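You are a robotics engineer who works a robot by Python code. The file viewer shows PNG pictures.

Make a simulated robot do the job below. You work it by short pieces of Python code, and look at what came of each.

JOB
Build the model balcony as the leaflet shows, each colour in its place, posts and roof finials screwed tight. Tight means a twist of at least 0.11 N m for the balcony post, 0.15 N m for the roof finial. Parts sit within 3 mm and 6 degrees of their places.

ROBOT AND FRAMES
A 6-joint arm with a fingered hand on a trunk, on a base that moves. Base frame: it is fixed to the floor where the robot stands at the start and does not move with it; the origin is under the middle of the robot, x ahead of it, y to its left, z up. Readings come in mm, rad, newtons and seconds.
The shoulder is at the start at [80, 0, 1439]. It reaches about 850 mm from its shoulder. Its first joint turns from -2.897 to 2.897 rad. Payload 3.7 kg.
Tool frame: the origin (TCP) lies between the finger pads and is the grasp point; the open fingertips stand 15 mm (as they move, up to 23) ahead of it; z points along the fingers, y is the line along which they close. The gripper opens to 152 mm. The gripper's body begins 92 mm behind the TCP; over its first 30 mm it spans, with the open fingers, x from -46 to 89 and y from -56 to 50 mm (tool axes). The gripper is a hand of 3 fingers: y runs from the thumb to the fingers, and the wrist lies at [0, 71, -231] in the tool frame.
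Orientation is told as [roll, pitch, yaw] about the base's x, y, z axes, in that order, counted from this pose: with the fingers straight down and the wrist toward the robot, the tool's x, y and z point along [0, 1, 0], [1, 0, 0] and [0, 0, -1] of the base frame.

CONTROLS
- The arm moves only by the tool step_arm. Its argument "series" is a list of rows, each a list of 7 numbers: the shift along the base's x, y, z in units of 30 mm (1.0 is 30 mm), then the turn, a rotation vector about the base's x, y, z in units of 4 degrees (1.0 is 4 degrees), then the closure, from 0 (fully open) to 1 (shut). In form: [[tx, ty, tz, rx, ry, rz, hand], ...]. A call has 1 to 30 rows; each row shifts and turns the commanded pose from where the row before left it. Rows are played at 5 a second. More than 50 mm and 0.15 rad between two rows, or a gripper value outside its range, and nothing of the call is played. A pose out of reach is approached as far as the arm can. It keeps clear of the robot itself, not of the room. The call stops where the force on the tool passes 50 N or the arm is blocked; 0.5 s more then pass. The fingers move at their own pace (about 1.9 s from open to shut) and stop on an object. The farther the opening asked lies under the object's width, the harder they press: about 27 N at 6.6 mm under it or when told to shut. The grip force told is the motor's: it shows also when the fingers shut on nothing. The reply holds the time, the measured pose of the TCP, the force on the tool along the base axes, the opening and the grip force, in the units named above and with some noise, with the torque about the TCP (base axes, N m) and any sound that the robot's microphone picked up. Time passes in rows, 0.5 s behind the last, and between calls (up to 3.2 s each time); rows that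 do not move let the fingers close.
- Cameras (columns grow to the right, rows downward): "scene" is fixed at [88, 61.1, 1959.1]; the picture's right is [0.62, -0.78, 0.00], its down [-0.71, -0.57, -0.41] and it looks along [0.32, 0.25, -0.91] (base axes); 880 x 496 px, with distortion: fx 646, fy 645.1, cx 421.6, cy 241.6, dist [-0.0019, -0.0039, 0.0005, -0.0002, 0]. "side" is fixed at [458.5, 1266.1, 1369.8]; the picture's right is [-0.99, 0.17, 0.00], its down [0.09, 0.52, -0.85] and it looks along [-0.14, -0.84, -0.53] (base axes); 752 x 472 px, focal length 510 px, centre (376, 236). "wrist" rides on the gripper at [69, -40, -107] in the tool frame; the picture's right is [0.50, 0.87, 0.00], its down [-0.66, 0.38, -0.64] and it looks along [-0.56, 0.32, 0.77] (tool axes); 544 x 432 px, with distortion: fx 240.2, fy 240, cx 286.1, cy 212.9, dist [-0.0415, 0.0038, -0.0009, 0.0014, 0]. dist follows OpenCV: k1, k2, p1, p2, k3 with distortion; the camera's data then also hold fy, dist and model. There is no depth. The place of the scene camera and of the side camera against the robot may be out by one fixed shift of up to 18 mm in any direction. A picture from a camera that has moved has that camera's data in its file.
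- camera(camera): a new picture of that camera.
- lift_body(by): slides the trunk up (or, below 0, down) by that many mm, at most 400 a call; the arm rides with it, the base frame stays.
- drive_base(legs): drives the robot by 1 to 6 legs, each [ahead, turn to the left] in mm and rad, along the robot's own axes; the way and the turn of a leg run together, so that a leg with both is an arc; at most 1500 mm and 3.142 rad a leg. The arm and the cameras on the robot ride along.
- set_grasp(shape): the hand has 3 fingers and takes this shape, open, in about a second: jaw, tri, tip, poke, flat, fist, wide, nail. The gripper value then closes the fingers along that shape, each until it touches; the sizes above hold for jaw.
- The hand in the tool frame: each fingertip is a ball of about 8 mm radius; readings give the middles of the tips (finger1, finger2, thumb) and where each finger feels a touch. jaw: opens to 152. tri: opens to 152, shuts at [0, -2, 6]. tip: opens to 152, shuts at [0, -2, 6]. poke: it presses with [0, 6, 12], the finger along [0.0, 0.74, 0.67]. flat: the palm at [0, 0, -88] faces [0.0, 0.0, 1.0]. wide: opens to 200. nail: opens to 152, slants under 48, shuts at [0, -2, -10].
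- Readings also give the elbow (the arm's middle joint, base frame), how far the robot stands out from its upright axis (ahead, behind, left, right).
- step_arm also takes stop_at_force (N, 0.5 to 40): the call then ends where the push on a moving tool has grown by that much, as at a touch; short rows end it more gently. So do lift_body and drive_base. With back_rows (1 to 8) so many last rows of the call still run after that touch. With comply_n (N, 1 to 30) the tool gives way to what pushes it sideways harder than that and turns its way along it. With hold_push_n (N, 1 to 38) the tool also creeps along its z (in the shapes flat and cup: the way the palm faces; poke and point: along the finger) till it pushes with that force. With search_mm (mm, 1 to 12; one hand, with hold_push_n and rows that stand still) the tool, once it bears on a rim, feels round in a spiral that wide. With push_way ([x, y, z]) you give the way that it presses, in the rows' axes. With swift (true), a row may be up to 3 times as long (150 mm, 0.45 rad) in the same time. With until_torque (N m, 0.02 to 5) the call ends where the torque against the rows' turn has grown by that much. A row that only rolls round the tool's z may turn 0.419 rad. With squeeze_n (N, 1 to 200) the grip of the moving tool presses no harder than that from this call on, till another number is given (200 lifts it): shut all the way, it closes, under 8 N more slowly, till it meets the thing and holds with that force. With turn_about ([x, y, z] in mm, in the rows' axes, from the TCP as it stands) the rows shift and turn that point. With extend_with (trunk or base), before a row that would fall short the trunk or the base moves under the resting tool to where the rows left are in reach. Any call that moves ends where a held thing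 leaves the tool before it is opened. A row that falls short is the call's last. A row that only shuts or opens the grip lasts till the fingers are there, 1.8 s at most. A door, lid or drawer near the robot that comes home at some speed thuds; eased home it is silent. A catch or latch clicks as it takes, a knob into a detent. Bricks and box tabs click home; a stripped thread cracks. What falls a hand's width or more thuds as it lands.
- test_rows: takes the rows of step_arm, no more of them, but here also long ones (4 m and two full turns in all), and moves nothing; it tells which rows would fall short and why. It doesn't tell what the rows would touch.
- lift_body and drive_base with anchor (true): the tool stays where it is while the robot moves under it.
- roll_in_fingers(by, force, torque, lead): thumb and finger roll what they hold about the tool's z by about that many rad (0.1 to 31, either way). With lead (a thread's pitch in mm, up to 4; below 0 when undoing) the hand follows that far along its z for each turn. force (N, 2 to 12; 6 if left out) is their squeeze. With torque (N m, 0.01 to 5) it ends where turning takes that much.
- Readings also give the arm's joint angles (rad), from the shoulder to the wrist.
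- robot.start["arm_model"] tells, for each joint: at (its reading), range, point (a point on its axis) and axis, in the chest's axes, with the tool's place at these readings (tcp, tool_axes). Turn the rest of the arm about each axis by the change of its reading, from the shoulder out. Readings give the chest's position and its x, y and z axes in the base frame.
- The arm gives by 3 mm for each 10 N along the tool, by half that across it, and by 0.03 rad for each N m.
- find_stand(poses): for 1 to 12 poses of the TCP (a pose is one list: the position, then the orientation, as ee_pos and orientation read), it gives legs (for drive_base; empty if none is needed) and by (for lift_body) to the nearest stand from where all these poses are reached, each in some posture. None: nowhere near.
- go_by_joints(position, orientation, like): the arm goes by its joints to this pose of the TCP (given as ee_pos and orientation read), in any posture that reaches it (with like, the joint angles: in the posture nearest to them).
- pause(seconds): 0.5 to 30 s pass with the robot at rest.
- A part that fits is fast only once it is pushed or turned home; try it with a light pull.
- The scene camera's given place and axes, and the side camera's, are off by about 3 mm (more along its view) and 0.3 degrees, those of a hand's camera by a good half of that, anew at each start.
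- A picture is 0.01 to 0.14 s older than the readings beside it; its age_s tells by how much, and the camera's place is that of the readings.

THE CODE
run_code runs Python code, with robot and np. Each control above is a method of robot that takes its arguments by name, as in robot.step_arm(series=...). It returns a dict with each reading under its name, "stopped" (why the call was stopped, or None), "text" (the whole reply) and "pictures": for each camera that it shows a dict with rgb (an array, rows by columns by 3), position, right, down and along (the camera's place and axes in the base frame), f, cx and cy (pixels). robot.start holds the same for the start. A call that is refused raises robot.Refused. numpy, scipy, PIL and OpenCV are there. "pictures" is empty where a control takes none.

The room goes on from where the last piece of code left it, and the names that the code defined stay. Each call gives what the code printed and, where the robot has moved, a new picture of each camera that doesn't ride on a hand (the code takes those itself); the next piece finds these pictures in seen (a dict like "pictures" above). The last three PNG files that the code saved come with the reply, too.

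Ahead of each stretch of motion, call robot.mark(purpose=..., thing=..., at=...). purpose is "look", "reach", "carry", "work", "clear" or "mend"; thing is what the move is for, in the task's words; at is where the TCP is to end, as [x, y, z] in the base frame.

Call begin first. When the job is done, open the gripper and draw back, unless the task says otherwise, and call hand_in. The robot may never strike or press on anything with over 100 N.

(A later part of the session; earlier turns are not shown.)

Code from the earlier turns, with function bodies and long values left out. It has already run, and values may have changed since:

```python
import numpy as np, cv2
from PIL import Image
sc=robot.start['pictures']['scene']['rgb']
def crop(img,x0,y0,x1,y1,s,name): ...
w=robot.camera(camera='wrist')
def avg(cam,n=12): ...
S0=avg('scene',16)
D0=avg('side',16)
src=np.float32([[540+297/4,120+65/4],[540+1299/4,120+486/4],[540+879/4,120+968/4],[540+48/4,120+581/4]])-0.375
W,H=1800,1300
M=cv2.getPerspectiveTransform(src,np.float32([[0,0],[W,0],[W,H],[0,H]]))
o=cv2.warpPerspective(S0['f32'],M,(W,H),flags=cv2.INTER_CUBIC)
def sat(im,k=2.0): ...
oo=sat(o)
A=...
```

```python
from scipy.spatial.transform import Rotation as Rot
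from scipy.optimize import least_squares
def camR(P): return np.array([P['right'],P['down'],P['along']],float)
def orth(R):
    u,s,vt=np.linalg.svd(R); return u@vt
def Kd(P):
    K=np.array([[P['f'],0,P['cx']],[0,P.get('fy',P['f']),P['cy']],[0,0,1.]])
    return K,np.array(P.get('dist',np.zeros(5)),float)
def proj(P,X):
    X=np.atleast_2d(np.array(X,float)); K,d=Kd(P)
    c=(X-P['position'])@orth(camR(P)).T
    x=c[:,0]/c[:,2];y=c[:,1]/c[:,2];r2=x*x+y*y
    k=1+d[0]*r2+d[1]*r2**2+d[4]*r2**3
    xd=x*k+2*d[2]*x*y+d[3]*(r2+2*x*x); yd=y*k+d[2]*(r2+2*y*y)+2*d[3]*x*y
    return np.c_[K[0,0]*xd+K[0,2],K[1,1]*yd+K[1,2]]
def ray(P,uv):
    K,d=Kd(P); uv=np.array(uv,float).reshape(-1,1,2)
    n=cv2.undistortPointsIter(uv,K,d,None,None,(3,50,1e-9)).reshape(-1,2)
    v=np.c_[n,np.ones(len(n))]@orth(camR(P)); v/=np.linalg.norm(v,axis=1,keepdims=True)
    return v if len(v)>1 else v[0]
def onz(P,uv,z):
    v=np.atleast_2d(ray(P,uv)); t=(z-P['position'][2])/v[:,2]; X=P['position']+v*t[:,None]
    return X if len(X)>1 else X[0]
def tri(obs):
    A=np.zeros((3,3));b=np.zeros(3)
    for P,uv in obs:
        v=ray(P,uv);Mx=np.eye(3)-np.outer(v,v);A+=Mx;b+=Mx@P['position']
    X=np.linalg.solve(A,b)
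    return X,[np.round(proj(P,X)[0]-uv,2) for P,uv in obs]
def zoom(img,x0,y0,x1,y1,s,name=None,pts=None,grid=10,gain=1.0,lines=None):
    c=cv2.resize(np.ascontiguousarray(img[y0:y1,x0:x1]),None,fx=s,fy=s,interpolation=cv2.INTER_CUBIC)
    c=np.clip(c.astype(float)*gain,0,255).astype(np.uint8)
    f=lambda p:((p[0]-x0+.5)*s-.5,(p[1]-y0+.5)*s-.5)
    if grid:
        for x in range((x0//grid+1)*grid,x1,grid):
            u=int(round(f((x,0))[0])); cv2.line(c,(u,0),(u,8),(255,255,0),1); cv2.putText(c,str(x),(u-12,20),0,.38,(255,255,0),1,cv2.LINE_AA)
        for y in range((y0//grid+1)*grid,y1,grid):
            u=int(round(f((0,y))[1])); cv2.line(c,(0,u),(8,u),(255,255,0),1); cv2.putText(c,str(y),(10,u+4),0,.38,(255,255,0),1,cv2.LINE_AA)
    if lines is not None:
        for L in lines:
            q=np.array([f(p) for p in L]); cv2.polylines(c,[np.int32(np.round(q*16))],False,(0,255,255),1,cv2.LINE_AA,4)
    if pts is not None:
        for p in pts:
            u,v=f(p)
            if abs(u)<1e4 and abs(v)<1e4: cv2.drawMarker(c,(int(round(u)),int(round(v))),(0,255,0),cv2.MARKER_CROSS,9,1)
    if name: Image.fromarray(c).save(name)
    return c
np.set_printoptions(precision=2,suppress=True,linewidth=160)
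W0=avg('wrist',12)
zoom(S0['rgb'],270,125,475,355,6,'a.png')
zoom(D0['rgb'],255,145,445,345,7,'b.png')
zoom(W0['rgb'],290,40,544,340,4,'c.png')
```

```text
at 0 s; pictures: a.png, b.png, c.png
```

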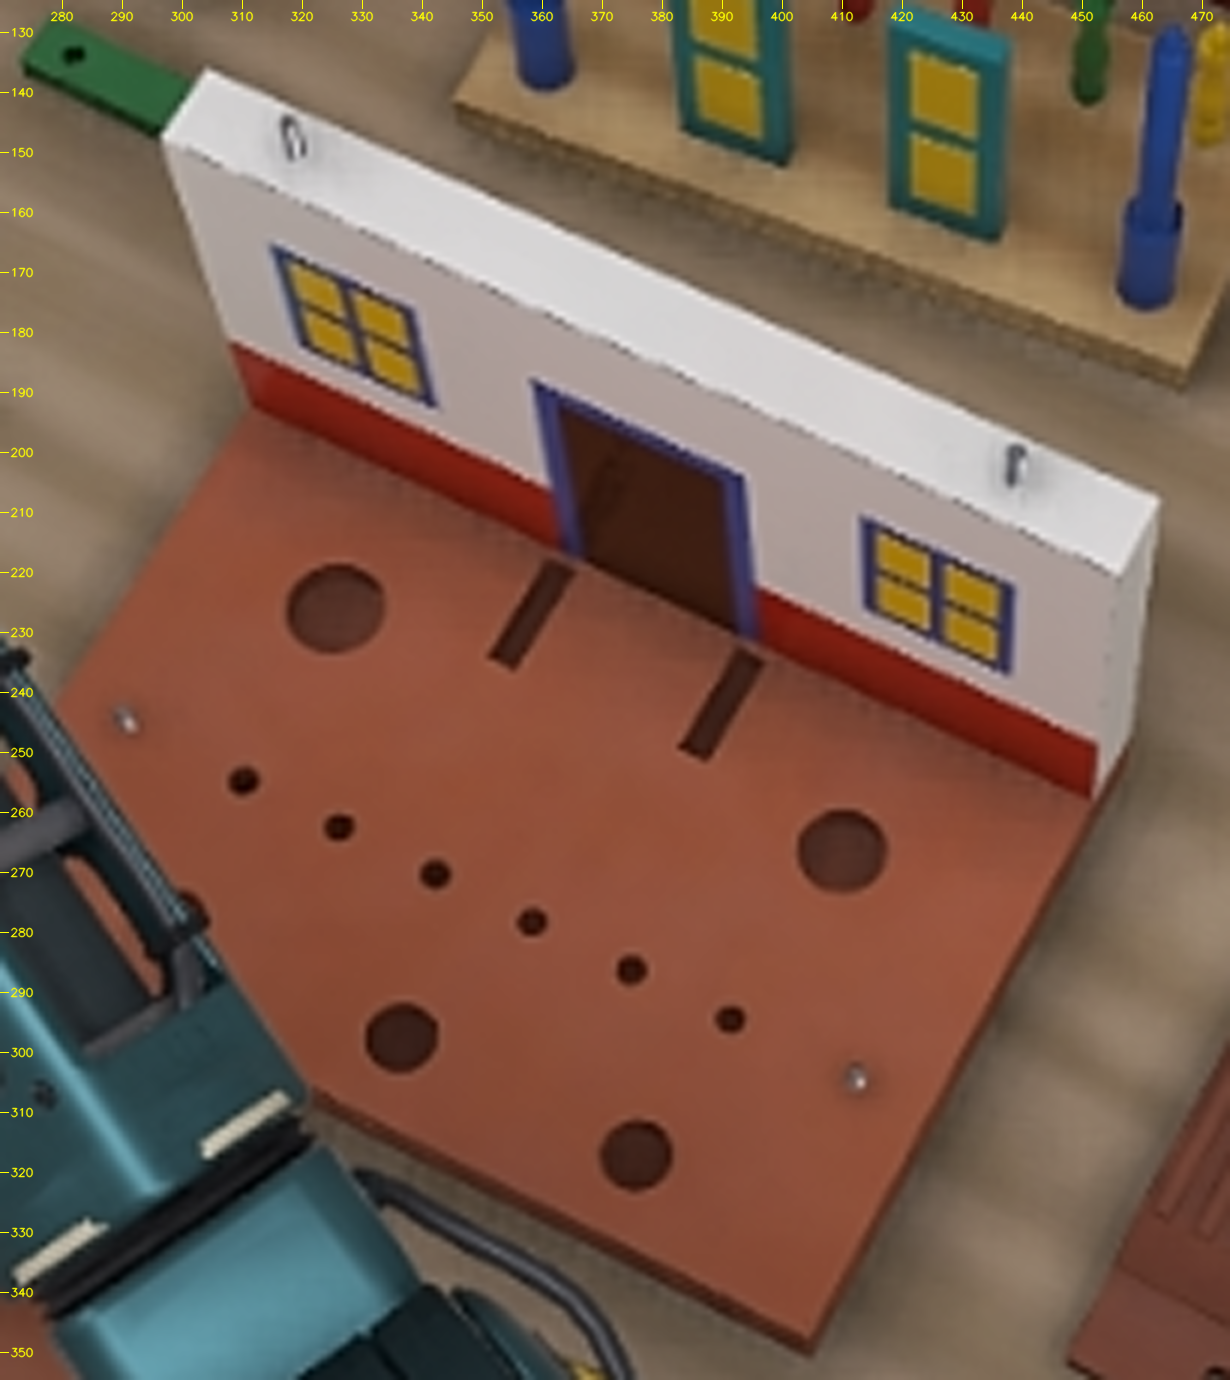

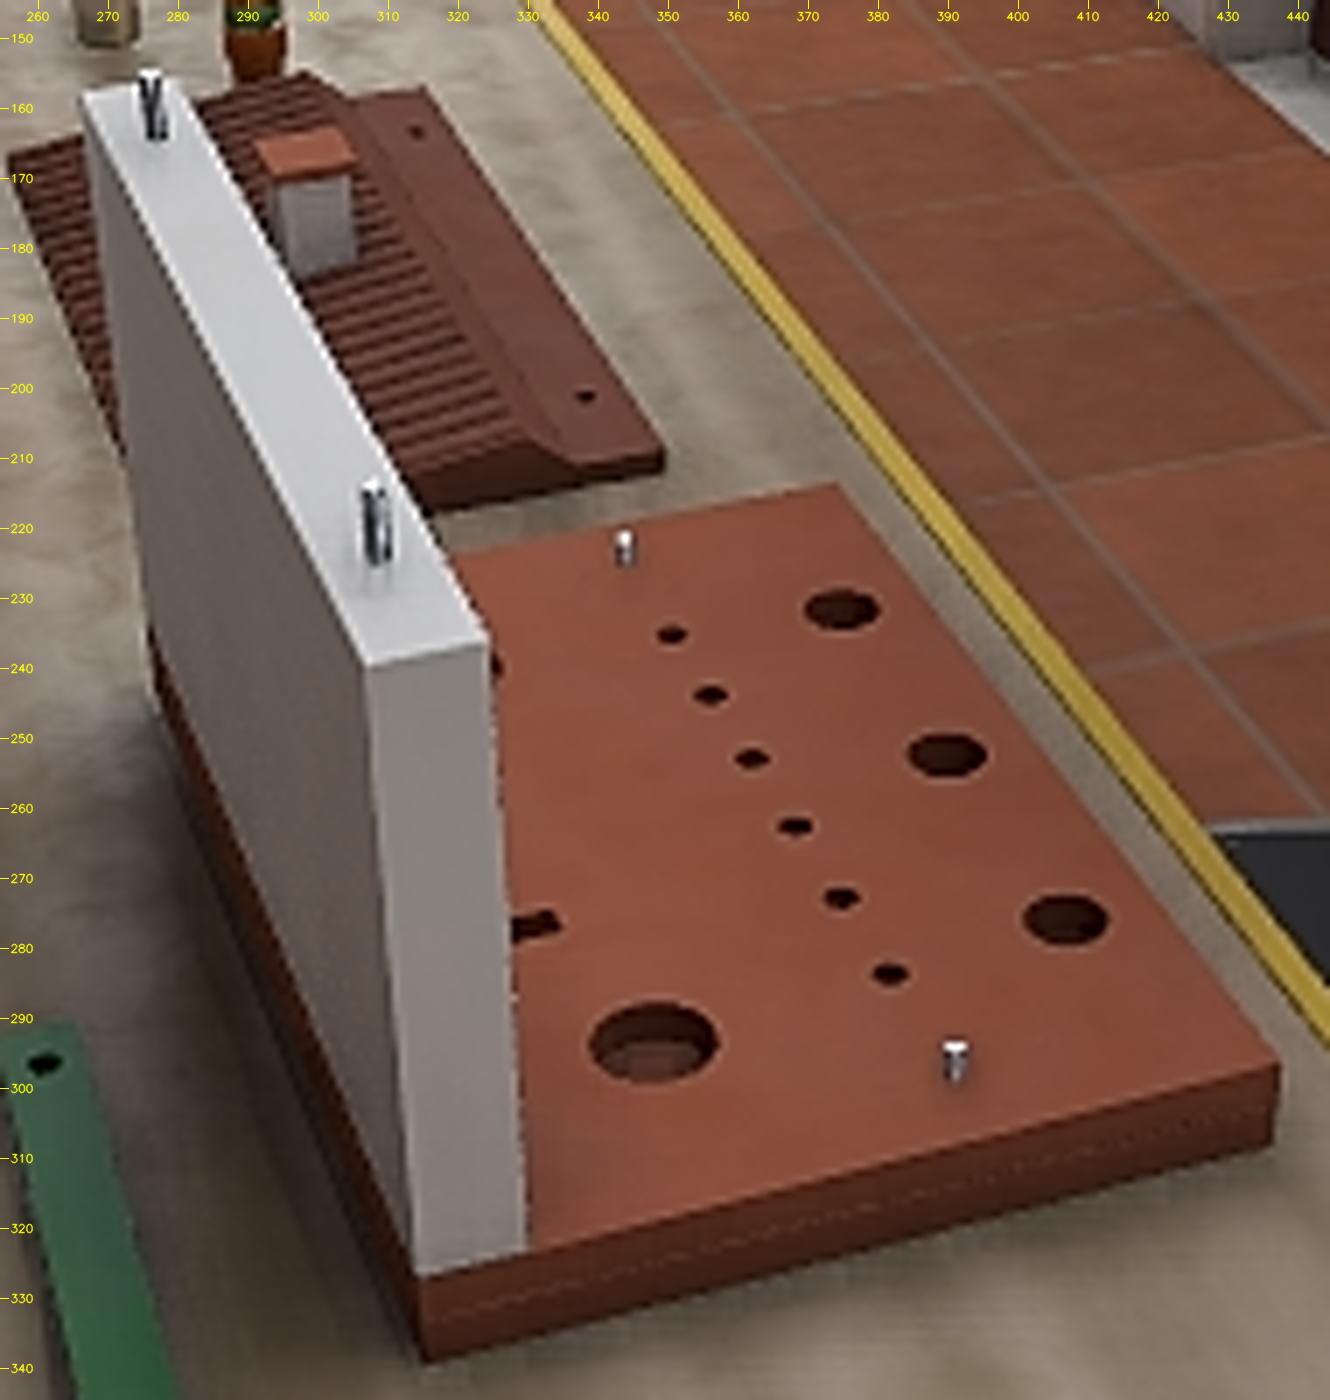

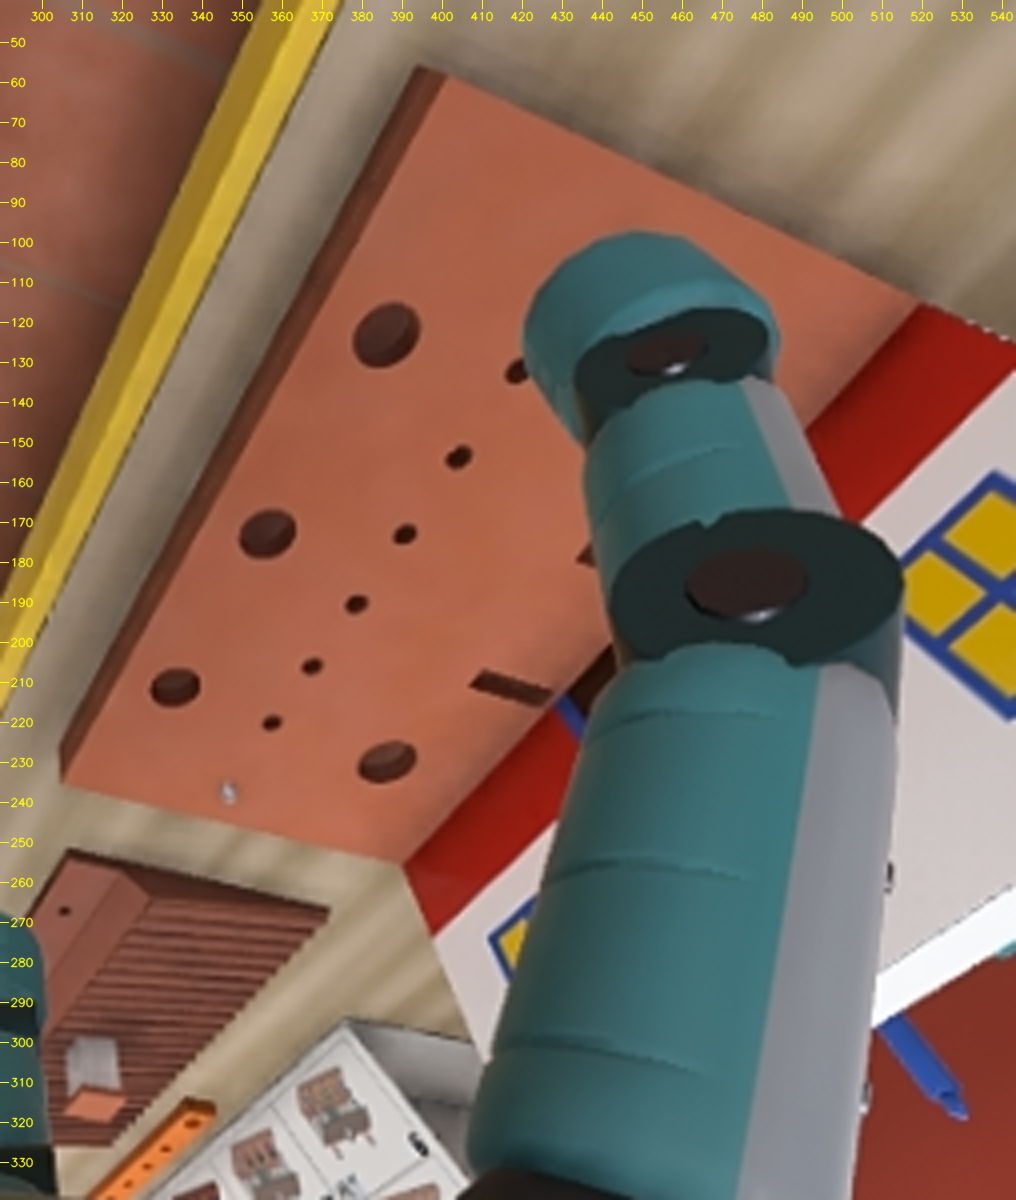

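```python
def unz(u,v,x0,y0,s): return np.array([(u+.5)/s-.5+x0,(v+.5)/s-.5+y0])
def blob(P,uv,r,dark=True,ch=0):
    img=P['f32'] if 'f32' in P else P['rgb'].astype(np.float32)
    u,v=uv
    for it in range(3):
        x0,y0=int(round(u))-r,int(round(v))-r
        c=img[y0:y0+2*r+1,x0:x0+2*r+1,ch]
        yy,xx=np.mgrid[y0:y0+2*r+1,x0:x0+2*r+1]
        rr=np.hypot(xx-u,yy-v)
        bg=np.median(c[(rr>r-1.2)&(rr<=r+.3)]); 
        d=(bg-c) if dark else (c-bg)
        mx=np.percentile(d[rr<r*0.6],75) if r>6 else d[rr<r].max()
        w=np.clip((d/mx-0.15)/0.55,0,1)*(rr<=r)
        u=(w*xx).sum()/w.sum(); v=(w*yy).sum()/w.sum()
    return np.array([u,v])
sS=lambda u,v:unz(u,v,270,125,6); sD=lambda u,v:unz(u,v,255,145,7); sW=lambda u,v:unz(u,v,290,40,4)
OB={}
hs=[(243,781),(339,827),(435,874),(532,921),(632,970),(731,1019)]
hd=[(890,973),(841,898),(795,826),(752,758),(711,695),(672,634)]
hw=[None,(459,457),(405,534),(357,604),(312,666),(272,723)]
for i in range(6):
    OB['h%d'%i]={'S':blob(S0,sS(*hs[i]),5),'D':blob(D0,sD(*hd[i]),5)}
    if hw[i]: OB['h%d'%i]['W']=blob(W0,sW(*hw[i]),6)
OB['p0']={'D':blob(D0,sD(1066,920),9),'W':blob(W0,sW(386,335),13)}
OB['p1']={'S':blob(S0,sS(402,1037),9),'D':blob(D0,sD(947,755),9),'W':blob(W0,sW(268,534),11)}
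OB['p2']={'S':blob(S0,sS(636,1155),9),'D':blob(D0,sD(842,610),8),'W':blob(W0,sW(175,688),10)}
OB['sackh']={'S':sS(335.5,608),'D':sD(654,1042)}
OB['canh']={'S':sS(842,851),'W':sW(387,762)}
OB['wtFL']={'S':sS(161,139),'D':sD(489,639)}
OB['wtBL']={'S':sS(207,68),'D':sD(366,668)}
OB['wtBR']={'S':sS(1161,500),'D':sD(80,95)}
OB['wtFR']={'S':sS(1117,576),'D':sD(173,82)}
OB['bFR']={'S':sS(806,1337),'D':sD(836,481),'W':sW(61,783)}
OB['bFL']={'D':sD(1281,1060),'W':sW(447,75)}
OB['wbL']={'S':sS(250,405),'D':sD(527,1250),'W':sW(922,303)}
OB['wbR']={'S':sS(1092,799),'W':sW(402,864)}
OB['studL']={'S':sS(126,714),'D':sD(955,1047)}
OB['studR']={'S':sS(857,1075),'D':sD(625,535)}
OB['wstudL']={'S':sS(290,122),'D':sD(375,484)}
OB['wstudR']={'S':sS(1017,450),'D':sD(150,75)}
CAM={'S':S0,'D':D0,'W':W0}
for k,o in OB.items():
    X,res=tri([(CAM[c],uv) for c,uv in o.items()]); print(k,X,dict(zip(o,res)))
zoom(S0['rgb'],335,80,545,230,7,'a.png')
zoom(D0['rgb'],140,185,320,445,5,'b.png')
```

```text
h0 [328.2  533.73 800.95] {'S': array([-1.78,  1.26]), 'D': array([-2.27, -0.31])}
h1 [333.17 498.08 797.21] {'S': array([-2.04,  3.07]), 'D': array([-1.09,  1.08]), 'W': array([2.88, 2.62])}
h2 [340.22 463.31 797.17] {'S': array([-2.15,  3.02]), 'D': array([-1.04,  1.25]), 'W': array([2.57, 2.85])}
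h3 [347.36 428.44 797.11] {'S': array([-2.18,  2.94]), 'D': array([-1.  ,  1.35]), 'W': array([2.26, 2.89])}
h4 [354.69 393.42 796.68] {'S': array([-2.33,  2.96]), 'D': array([-1.07,  1.51]), 'W': array([1.99, 3.05])}
h5 [361.8  358.46 796.23] {'S': array([-2.28,  2.88]), 'D': array([-0.99,  1.6 ]), 'W': array([1.78, 3.04])}
p0 [271.77 517.13 797.48] {'D': array([0.79, 0.57]), 'W': array([0.41, 1.31])}
p1 [292.25 435.75 797.47] {'S': array([-2.46,  2.72]), 'D': array([-1.08,  1.14]), 'W': array([2.09, 2.83])}
p2 [309.05 353.37 796.96] {'S': array([-2.6 ,  2.63]), 'D': array([-1.09,  1.5 ]), 'W': array([1.49, 3.04])}
sackh [392.61 551.67 801.34] {'S': array([-1.74,  1.37]), 'D': array([-2.42, -0.41])}
canh [434.86 366.59 785.11] {'S': array([0.08, 2.55]), 'W': array([2.71, 0.34])}
wtFL [430.71 623.94 970.98] {'S': array([-1.55,  1.36]), 'D': array([-2.46, -0.52])}
wtBL [457.26 630.26 970.73] {'S': array([-1.67,  1.56]), 'D': array([-2.77, -0.64])}
wtBR [519.77 317.92 970.8 ] {'S': array([-1.53,  1.75]), 'D': array([-1.99, -0.67])}
wtFR [493.57 313.24 970.57] {'S': array([-1.33,  1.46]), 'D': array([-1.67, -0.54])}
bFR [297.94 276.   796.68] {'S': array([-2.6 ,  2.29]), 'D': array([-1. ,  1.8]), 'W': array([0.89, 3.16])}
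bFL [231.25 582.98 797.33] {'D': array([0.39, 0.2 ]), 'W': array([0.2 , 0.68])}
wbL [429.63 623.43 796.48] {'S': array([-1.18,  3.46]), 'D': array([-1.33,  1.24]), 'W': array([4.59, 2.05])}
wbR [500.06 313.98 784.72] {'S': array([0.15, 2.67]), 'W': array([2.58, 0.39])}
studL [319.8  576.29 809.22] {'S': array([-1.98,  1.34]), 'D': array([-2.59, -0.33])}
studR [371.92 313.18 810.78] {'S': array([-1.61,  1.38]), 'D': array([-1.79, -0.35])}
wstudL [451.48 587.32 990.16] {'S': array([-1.63,  1.55]), 'D': array([-2.56, -0.62])}
wstudR [498.55 354.03 990.4 ] {'S': array([-1.54,  1.73]), 'D': array([-2.03, -0.67])}
at 0 s; pictures: a.png, b.png
```

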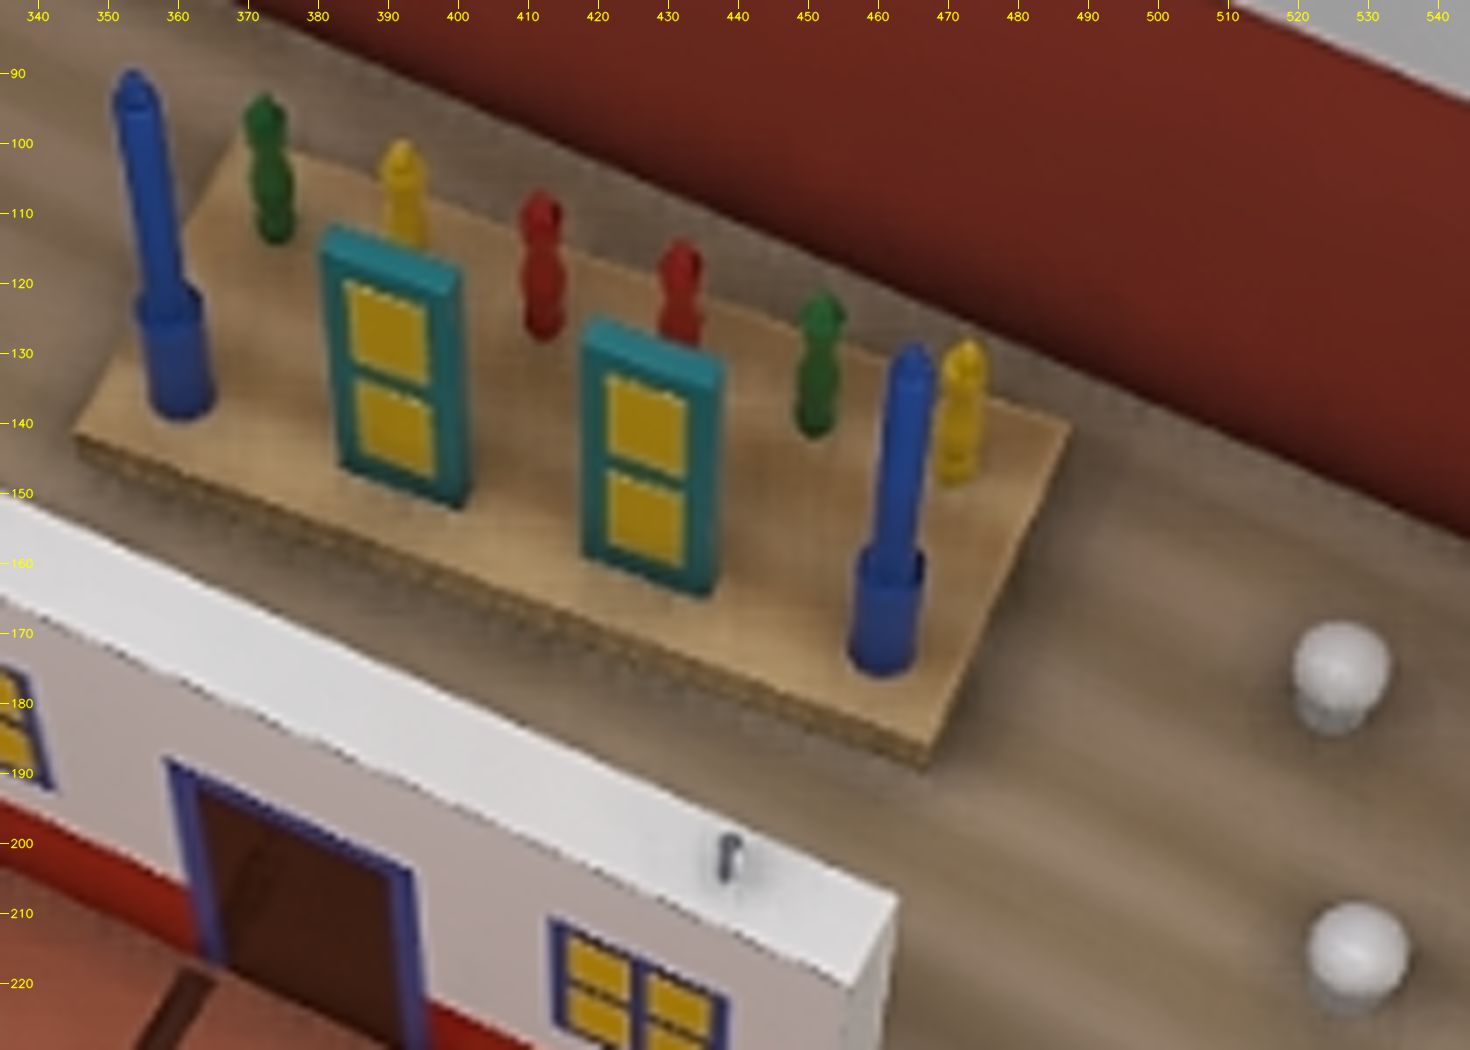

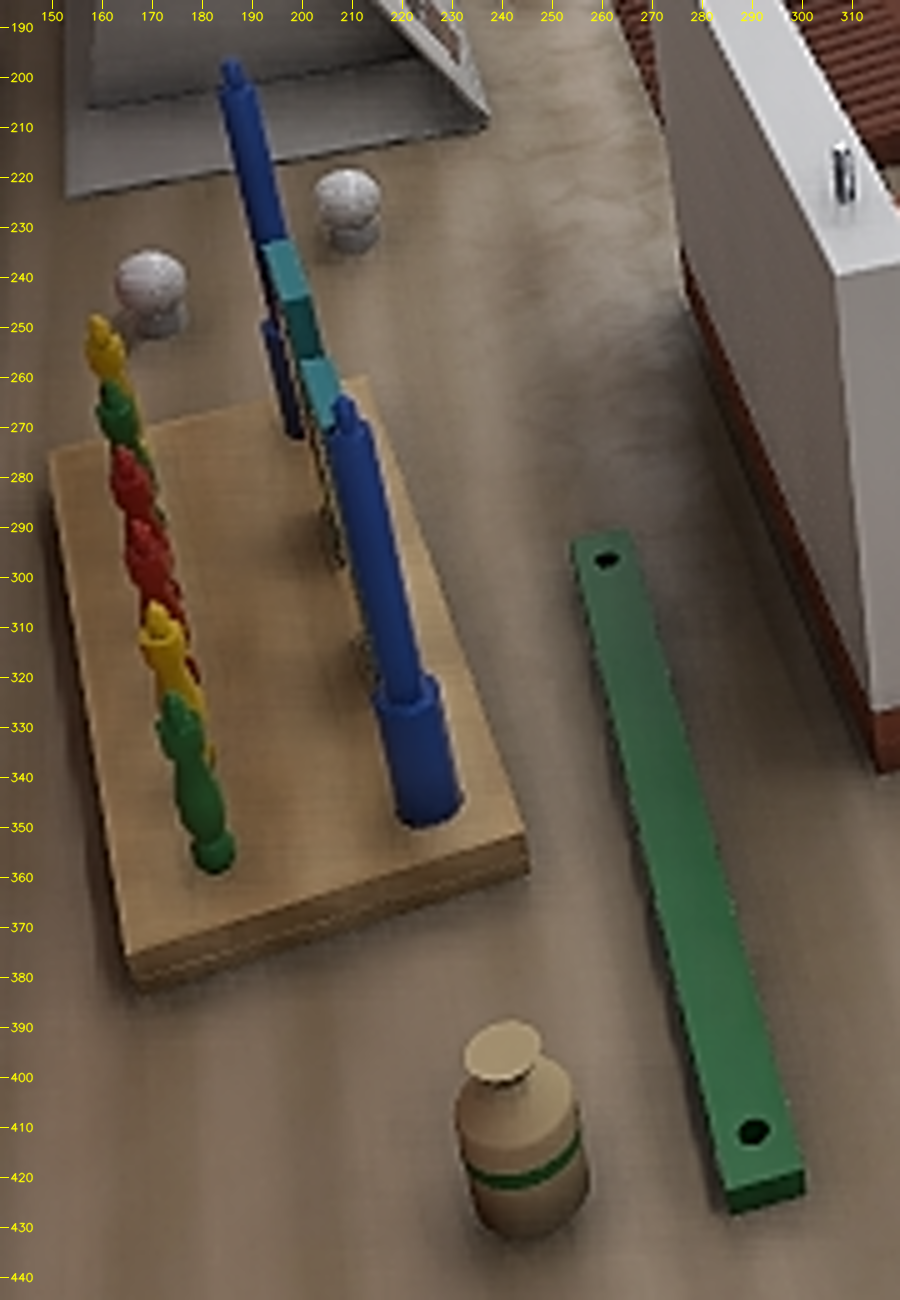

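```python
def tool2R(o):
    R0=np.array([[0,1,0],[1,0,0],[0,0,-1.]]).T
    return Rot.from_euler('xyz',o).as_matrix()@R0
st=robot.start
Rt=tool2R(st['orientation']); tips=np.array(st['ee_pos'])+np.array(st['fingertips'])@Rt.T
print(tips)
a=zoom(D0['rgb'],425,90,555,190,7,None,pts=proj(D0,tips))
b=zoom(S0['rgb'],150,290,280,390,7,None,pts=proj(S0,tips))
Image.fromarray(np.vstack([a,b])).save('a.png')
a=zoom(D0['rgb'],220,120,360,225,8,None)
b=zoom(D0['rgb'],340,345,480,430,8,None)
Image.fromarray(np.vstack([a,b])).save('b.png')
a=zoom(S0['rgb'],180,85,320,200,8,None)
Image.fromarray(a).save('c.png')
```

```text
[[ 176.77  554.66 1010.  ]
 [ 176.83  408.16 1009.  ]
 [  51.5   481.58 1009.2 ]]
at 0 s; pictures: a.png, b.png, c.png
```

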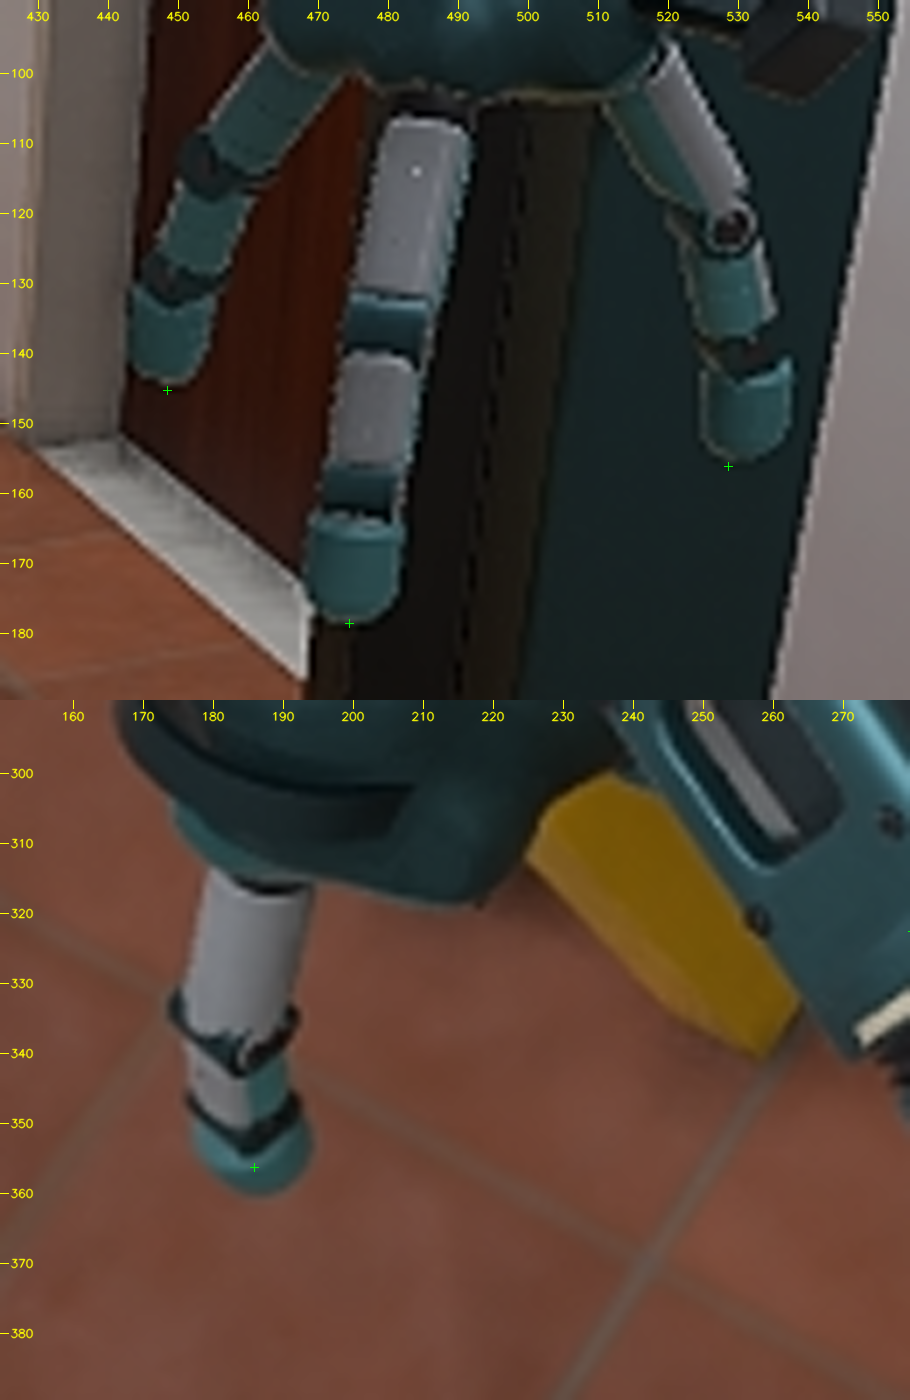

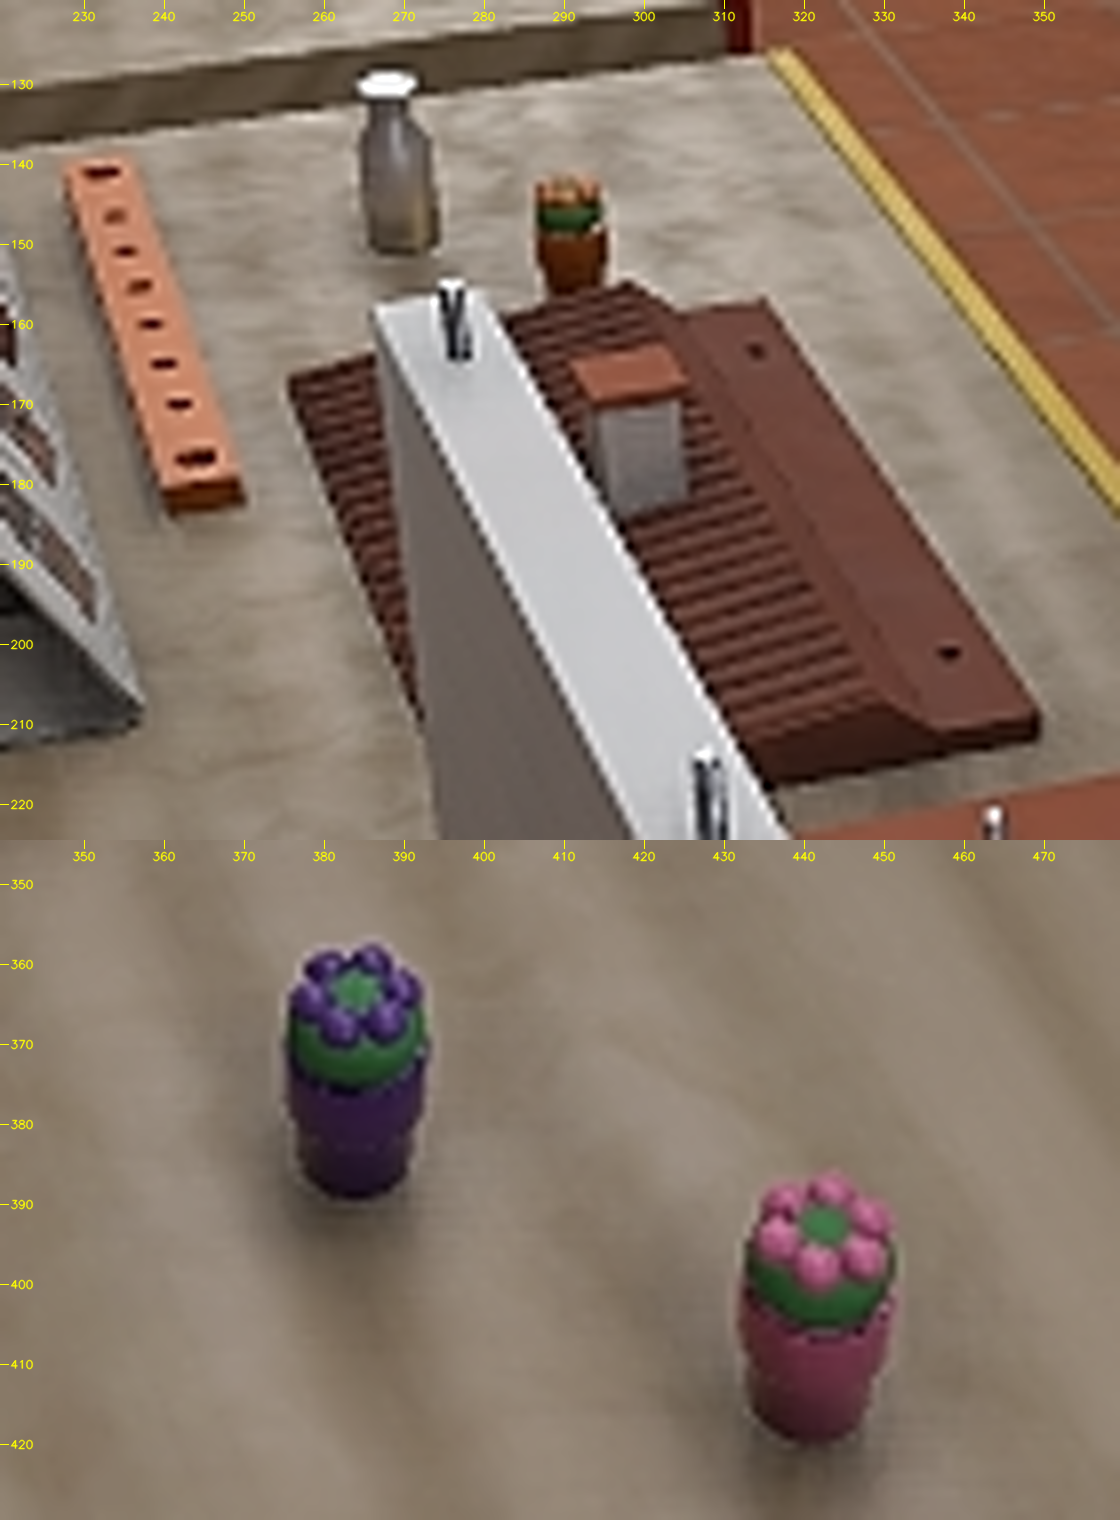

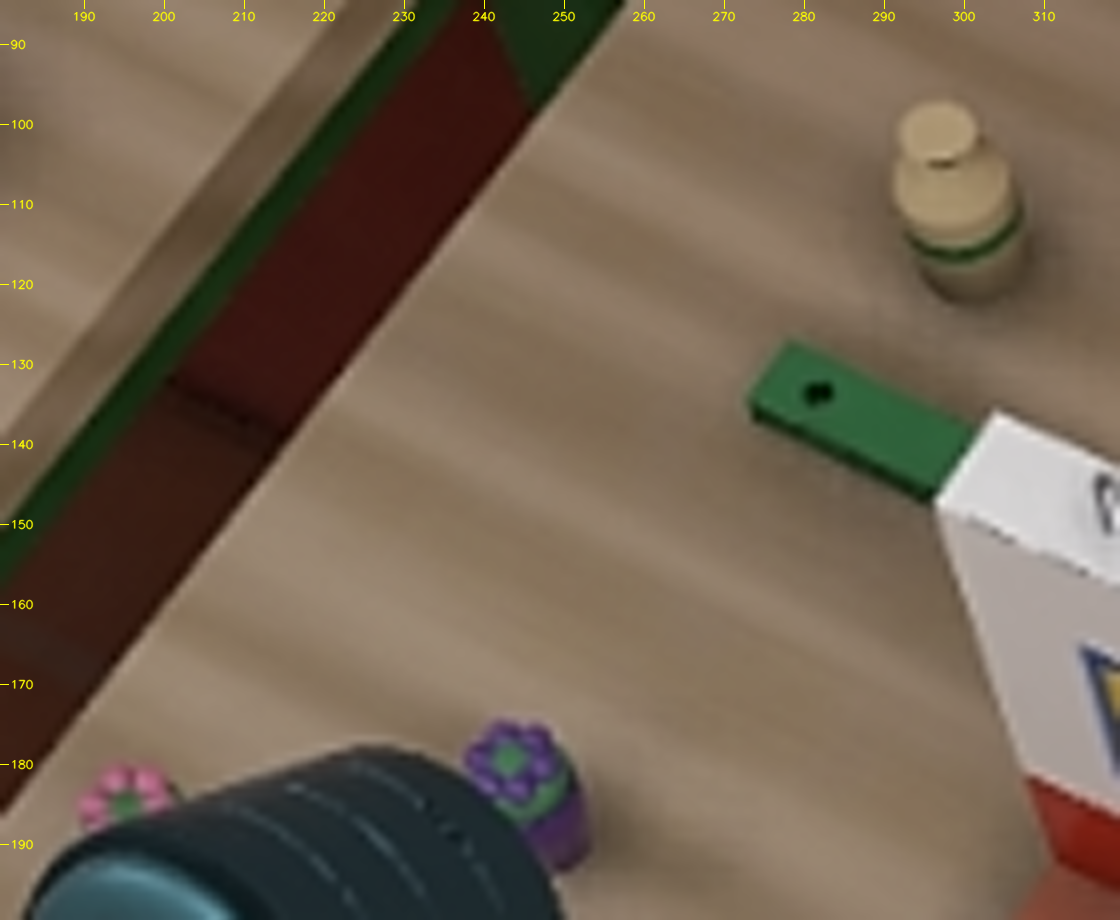

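```python
s2=lambda u,v:unz(u,v,335,80,7); d2=lambda u,v:unz(u,v,140,185,5)
d3=lambda u,v:unz(u,v,220,120,8); d4=lambda u,v:unz(u,v-840,340,345,8); s3=lambda u,v:unz(u,v,180,85,8)
s4=lambda u,v:unz(u,v,430,250,4)
OB['postL']={'S':s2(132,78),'D':d2(343,402)}
OB['postR']={'S':s2(914,350),'D':d2(231,64)}
for i,(a,b) in enumerate(zip([(264,101),(402,147),(541,197),(682,245),(824,294),(968,346)],[(173,698),(155,606),(139,523),(123,451),(110,385),(97,319)])):
    OB['sp%d'%i]={'S':s2(*a),'D':d2(*b)}
OB['rkFL']={'S':s2(72,431),'D':d2(526,830)}
OB['rkFR']={'S':s2(931,747),'D':d2(365,376)}
OB['rkBR']={'S':s2(1072,427),'D':d2(48,457)}
OB['fin0']={'S':s2(1341.5,667),'D':d2(151,284)}
OB['fin1']={'S':s2(1359,949),'D':d2(348,200)}
OB['sack']={'S':s3(938.5,131),'D':d2(503,1051)}
OB['beamL']={'S':blob(S0,s3(819,392),3,ch=1),'D':blob(D0,d2(754,1131),5,ch=1)}
OB['purple']={'S':s3(509,761),'D':d4(356,992)}
OB['pink']={'S':s3(126,806),'D':d4(825,1225)}
OB['can']={'S':s4(1121,632),'D':d3(387,83)}
OB['orange']={'S':s4(891,650),'D':d3(567,187)}
OB['railL']={'S':blob(S0,s4(761,266),6),'D':d3(196,458),'W':sW(192,1123)}
OB['railR']={'S':blob(S0,s4(1317,534),6),'D':d3(101,173)}
OB['roofL']={'S':blob(S0,s4(171,419),4),'D':blob(D0,d3(949,653),3),'W':blob(W0,sW(65,911),3)}
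OB['roofR']={'S':blob(S0,s4(653,665),4),'D':blob(D0,d3(756,351),3)}
OB['chim']={'S':s4(488,383),'D':d3(629,368),'W':sW(94,1104)}
OB['roofC1']={'S':s4(231,100),'W':sW(330,912)}
OB['roofC2']={'S':s4(864,408),'D':d3(287,379)}
OB['d0a']={'S':s2(333,224),'D':d2(302,361+70)} if False else None
del OB['d0a']
def pert(P,dp,dr):
    Q={k:v for k,v in P.items()}; R=orth(camR(P))@Rot.from_rotvec(dr).as_matrix().T
    Q['position']=P['position']+dp; Q['right'],Q['down'],Q['along']=R; return Q
names=list(OB); X0=np.array([tri([(CAM[c],uv) for c,uv in OB[k].items()])[0] for k in names])
floor=['h%d'%i for i in range(6)]+['p0','p1','p2','sackh','canh','bFR','bFL','wbL','wbR']
groups=[floor,['wtFL','wtBL','wtBR','wtFR'],['sp%d'%i for i in range(6)],['postL','postR'],['rkFL','rkFR','rkBR'],['railL','railR'],['roofL','roofR'],['fin0','fin1'],['purple','pink','orange'],['studL','studR'],['wstudL','wstudR']]
ix={k:i for i,k in enumerate(names)}
def cams(p):
    return {'S':pert(S0,p[0:3]+p[3:6],p[6:9]),'D':pert(D0,p[0:3]+p[9:12],p[12:15]),'W':pert(W0,p[15:18],p[18:21])}
def res(p):
    C=cams(p);X=p[21:].reshape(-1,3);r=[]
    for c in 'SDW':
        ks=[k for k in names if c in OB[k]]
        e=proj(C[c],X[[ix[k] for k in ks]])-np.array([OB[k][c] for k in ks])
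        w=np.array([1/.12 if (k[0] in 'hp' and k[1].isdigit()) else 1/.35 for k in ks])
        r+=list((e*w[:,None]).ravel())
    for g in groups:
        z=X[[ix[k] for k in g],2]; r+=list((z-z.mean())/.2)
    r+=list((X[ix['wtFL'],:2]-X[ix['wbL'],:2])/.7)+list((X[ix['wtFR'],:2]-X[ix['wbR'],:2])/.7)
    r+=list(p[0:3]/9)+list(p[3:6]/3)+list(p[6:9]/.004)+list(p[9:12]/3)+list(p[12:15]/.004)+list(p[15:18]/1.5)+list(p[18:21]/.003)
    return np.array(r)
sol=least_squares(res,np.r_[np.zeros(21),X0.ravel()],x_scale='jac',loss='soft_l1')
p=sol.x; print(p[:21].reshape(-1,3)*np.array([1,1,1000,1,1000,1,1000])[:,None]); C=cams(p); X=p[21:].reshape(-1,3)
PT={k:X[ix[k]] for k in names}
for k in names: print(k,PT[k],{c:np.round(proj(C[c],PT[k])[0]-uv,2) for c,uv in OB[k].items()})
print(proj(C['D'],tips),proj(C['S'],tips))
```

```text
[[ 0.4  -0.36 -9.1 ]
 [-0.76  0.04 -0.11]
 [-1.97  5.34 -0.24]
 [ 0.81 -0.08 -0.61]
 [ 1.9  -1.74  1.1 ]
 [-0.01  0.01  0.18]
 [-3.08  0.56  0.5 ]]
h0 [326.51 531.52 786.38] {'S': array([-0.03, -0.02]), 'D': array([-0.01, -0.05])}
h1 [333.77 496.32 786.46] {'S': array([0.01, 0.02]), 'D': array([-0.02, -0.02]), 'W': array([ 0.01, -0.03])}
h2 [340.83 461.23 786.5 ] {'S': array([0.01, 0.03]), 'D': array([0.01, 0.04]), 'W': array([0.02, 0.02])}
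h3 [347.97 426.05 786.56] {'S': array([ 0.1, -0. ]), 'D': array([0.03, 0.03]), 'W': array([-0.  , -0.05])}
h4 [355.21 390.83 786.46] {'S': array([-0.03,  0.02]), 'D': array([-0.01,  0.03]), 'W': array([0.01, 0.03])}
h5 [362.2  355.72 786.38] {'S': array([ 0.04, -0.04]), 'D': array([ 0.11, -0.04]), 'W': array([0.03, 0.  ])}
p0 [275.93 516.13 786.43] {'D': array([0.04, 0.01]), 'W': array([0.02, 0.03])}
p1 [292.67 433.14 786.4 ] {'S': array([-0.05, -0.  ]), 'D': array([-0.04, -0.04]), 'W': array([-0.01,  0.01])}
p2 [309.39 350.15 786.47] {'S': array([-0.02, -0.03]), 'D': array([-0.05, -0.  ]), 'W': array([-0.06, -0.01])}
sackh [391.17 549.55 786.47] {'S': array([-0.04,  0.08]), 'D': array([-0.07,  0.03])}
canh [428.6  364.08 786.45] {'S': array([-0.02, -0.05]), 'W': array([-0.04,  0.03])}
wtFL [429.77 622.4  957.06] {'S': array([ 0.04, -0.06]), 'D': array([-0.04,  0.3 ])}
wtBL [456.17 628.55 957.03] {'S': array([-0.13,  0.16]), 'D': array([-0.16, -0.  ])}
wtBR [519.25 316.04 957.01] {'S': array([-0.04, -0.01]), 'D': array([-0.02, -0.12])}
wtFR [492.92 311.61 957.  ] {'S': array([ 0.04, -0.4 ]), 'D': array([ 0.29, -0.06])}
bFR [298.02 272.25 786.47] {'S': array([ 0.13, -0.19]), 'D': array([0.1 , 0.13]), 'W': array([-0.18, -0.02])}
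bFL [234.89 583.53 786.46] {'D': array([0.06, 0.05]), 'W': array([0.01, 0.04])}
wbL [430.13 622.76 786.53] {'S': array([0.23, 0.04]), 'D': array([0.01, 0.09]), 'W': array([-0.22, -0.17])}
wbR [492.96 311.84 786.45] {'S': array([0.03, 0.08]), 'W': array([-0.01,  0.08])}
studL [317.98 574.26 795.09] {'S': array([-0.33,  0.02]), 'D': array([-0.22, -0.21])}
studR [370.72 310.59 795.15] {'S': array([0.16, 0.  ]), 'D': array([0.14, 0.33])}
wstudL [450.47 585.62 976.62] {'S': array([-0.08,  0.1 ]), 'D': array([-0.1 , -0.01])}
wstudR [497.98 352.24 976.61] {'S': array([-0.03,  0.02]), 'D': array([-0.04, -0.04])}
postL [598.71 636.73 934.95] {'S': array([ 0.07, -0.16]), 'D': array([ 0.1 , -0.02])}
postR [660.78 416.57 934.97] {'S': array([-0.02,  0.09]), 'D': array([-0.07,  0.04])}
sp0 [661.49 651.83 845.91] {'S': array([-0.2 , -0.29]), 'D': array([-0.01, -0.41])}
sp1 [673.74 608.29 846.  ] {'S': array([0.03, 0.1 ]), 'D': array([-0.02,  0.08])}
sp2 [685.67 564.87 846.03] {'S': array([0.2 , 0.08]), 'D': array([0.07, 0.34])}
sp3 [698.07 522.43 846.  ] {'S': array([0.06, 0.04]), 'D': array([0.02, 0.1 ])}
sp4 [710.04 480.06 845.95] {'S': array([-0.17,  0.05]), 'D': array([-0.13, -0.22])}
sp5 [722.05 436.47 845.99] {'S': array([ 0.02, -0.  ]), 'D': array([0.01, 0.03])}
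rkFL [568.   654.08 776.55] {'S': array([0.32, 0.22]), 'D': array([0.06, 0.53])}
rkFR [643.68 385.3  776.47] {'S': array([ 0.08, -0.17]), 'D': array([ 0.16, -0.02])}
rkBR [758.46 418.53 776.42] {'S': array([-0.16, -0.18]), 'D': array([-0.01, -0.64])}
fin0 [738.62 305.43 779.81] {'S': array([-0.04,  0.03]), 'D': array([-0.04, -0.04])}
fin1 [664.92 248.3  779.82] {'S': array([-0.15,  0.24]), 'D': array([-0.32, -0.06])}
sack [562.52 779.09 818.35] {'S': array([-0.07,  0.07]), 'D': array([-0.06, -0.02])}
beamL [500.46 776.82 770.17] {'S': array([ 0.13, -0.12]), 'D': array([0.11, 0.02])}
purple [360.45 742.11 803.54] {'S': array([ 0.04, -0.13]), 'D': array([ 0.08, -0.06])}
pink [290.77 808.53 803.55] {'S': array([-0.1 ,  0.01]), 'D': array([-0.06, -0.04])}
can [ 536.24 -210.72  821.7 ] {'S': array([ 0.03, -0.04]), 'D': array([0.08, 0.02])}
orange [ 474.21 -140.7   803.59] {'S': array([0.  , 0.08]), 'D': array([-0.08,  0.31])}
railL [602.55  -7.04 770.77] {'S': array([ 0.01, -0.  ]), 'D': array([-0.03, -0.04]), 'W': array([-0.02, -0.12])}
railR [ 651.11 -271.27  770.76] {'S': array([ 0.  , -0.02]), 'D': array([ 0.03, -0.06])}
roofL [369.83 167.87 768.97] {'S': array([-0.  ,  0.07]), 'D': array([-0.06, -0.03]), 'W': array([ 0.06, -0.08])}
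roofR [413.71 -66.83 768.95] {'S': array([-0.1 ,  0.07]), 'D': array([-0.2 , -0.12])}
chim [457.74  62.4  822.19] {'S': array([ 0.02, -0.  ]), 'D': array([0.12, 0.33]), 'W': array([0.03, 0.32])}
roofC1 [516.6  240.37 762.52] {'S': array([0.  , 0.06]), 'W': array([0.07, 0.01])}
roofC2 [576.03 -81.24 763.89] {'S': array([-0.01,  0.02]), 'D': array([-0.03, -0.01])}
[[476.68 172.01]
 [450.39 139.13]
 [531.12 149.84]] [[211.78 260.96]
 [279.84 317.08]
 [185.22 351.07]]
at 0 s; pictures: none, as the robot has not moved
```

```python
CS,CD,CW=C['S'],C['D'],C['W']
am=robot.start['arm_model']
JI=[0,1,3,4,5,6]
AT=np.array(am['at'])[JI]; RNG=np.array(am['range'])[JI]; JP=np.array(am['point'])[JI]; JA=np.array(am['axis'])[JI]; JA/=np.linalg.norm(JA,axis=1,keepdims=True)
TCP0=np.array(am['tcp']); RT0=orth(np.array(am['tool_axes']).T)
def rod(a,t):
    K=np.array([[0,-a[2],a[1]],[a[2],0,-a[0]],[-a[1],a[0],0]]); return np.eye(3)+np.sin(t)*K+(1-np.cos(t))*K@K
def fk(q,full=False):
    R=np.eye(3);t=np.zeros(3);P=[];A=[]
    for i in range(6):
        P.append(R@JP[i]+t);A.append(R@JA[i])
        Ri=rod(JA[i],q[i]-AT[i]); t=R@(JP[i]-Ri@JP[i])+t; R=R@Ri
    if full: return R@TCP0+t,R@RT0,np.array(P),np.array(A)
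    return R@TCP0+t,R@RT0
print(fk(np.zeros(6),True))
for uv in [(143,237),(380,365),(600,480)]: print('edge',onz(CS,uv,761))
for uv in [(318,128),(547,418)]: print('edgeD',onz(CD,uv,761))
for uv in [(290,46),(600,180)]: print('back',onz(CS,uv,761))
# doors
for nm,pts in {'d0':[(333,224),(461,265),(448,299),(318,256)],'d1':[(596,316),(726,360),(714,395),(581,350)]}.items():
    for z in (860,865,870,875):
        X=onz(CS,[s2(*p) for p in pts],z); print(nm,z,X.mean(0),np.linalg.norm(X-np.roll(X,1,0),axis=1))
print(onz(CS,[s2(338,466),s2(464,510),s2(582,556),s2(711,600)],776.5))
print(onz(CS,[sS(549,557),sS(577,570),sS(514,671),sS(486,657),sS(738,646),sS(766,659),sS(706,762),sS(677,748)],786.45))
zoom(D0['rgb'],400,0,600,400,4,'a.png',grid=20,gain=1.5)
zoom(W0['rgb'],0,0,544,432,2,'b.png',grid=20,gain=1.2)
```

```text
(array([ 174.06,   -0.07, -824.99]), array([[-0.  ,  0.77,  0.64],
       [ 1.  , -0.  ,  0.  ],
       [ 0.  ,  0.64, -0.77]]), array([[  80.  ,   -0.3 ,   98.3 ],
       [  80.08,   -0.26,    0.1 ],
       [ 115.11,   -0.27, -341.21],
       [  80.05,   -0.21, -424.98],
       [  80.06,   -0.14, -602.89],
       [  80.05,   -0.16, -672.95]]), array([[ 0.,  0., -1.],
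       [ 0., -1., -0.],
       [ 0., -1., -0.],
       [ 0.,  0., -1.],
       [ 0., -1., -0.],
       [ 0.,  0., -1.]]))
edge [150.49 832.01 761.  ]
edge [248.84 290.53 761.  ]
edge [ 332.18 -136.06  761.  ]
edgeD [ 381.41 -367.58  761.  ]
edgeD [145.55 841.54 761.  ]
back [689.83 933.22 761.  ]
back [835.32 181.32 761.  ]
d0 860 [633.79 579.06 860.  ] [11.74 39.73 12.15 40.38]
d0 865 [631.29 576.68 865.  ] [11.69 39.54 12.09 40.19]
d0 870 [628.78 574.3  870.  ] [11.64 39.36 12.03 40.01]
d0 875 [626.27 571.92 875.  ] [11.58 39.18 11.98 39.82]
d1 860 [655.92 499.77 860.  ] [12.25 39.87 12.23 40.63]
d1 865 [653.31 497.75 865.  ] [12.19 39.68 12.17 40.45]
d1 870 [650.71 495.74 870.  ] [12.14 39.5  12.12 40.26]
d1 875 [648.1  493.73 875.  ] [12.08 39.32 12.06 40.07]
[[608.77 583.72 776.5 ]
 [620.52 544.05 776.5 ]
 [630.12 506.17 776.5 ]
 [642.22 466.52 776.5 ]]
[[449.61 506.51 786.45]
 [451.76 496.09 786.45]
 [410.86 488.34 786.45]
 [408.94 498.87 786.45]
 [463.66 436.47 786.45]
 [465.77 426.26 786.45]
 [425.19 418.17 786.45]
 [423.11 428.73 786.45]]
at 0 s; pictures: a.png, b.png
```

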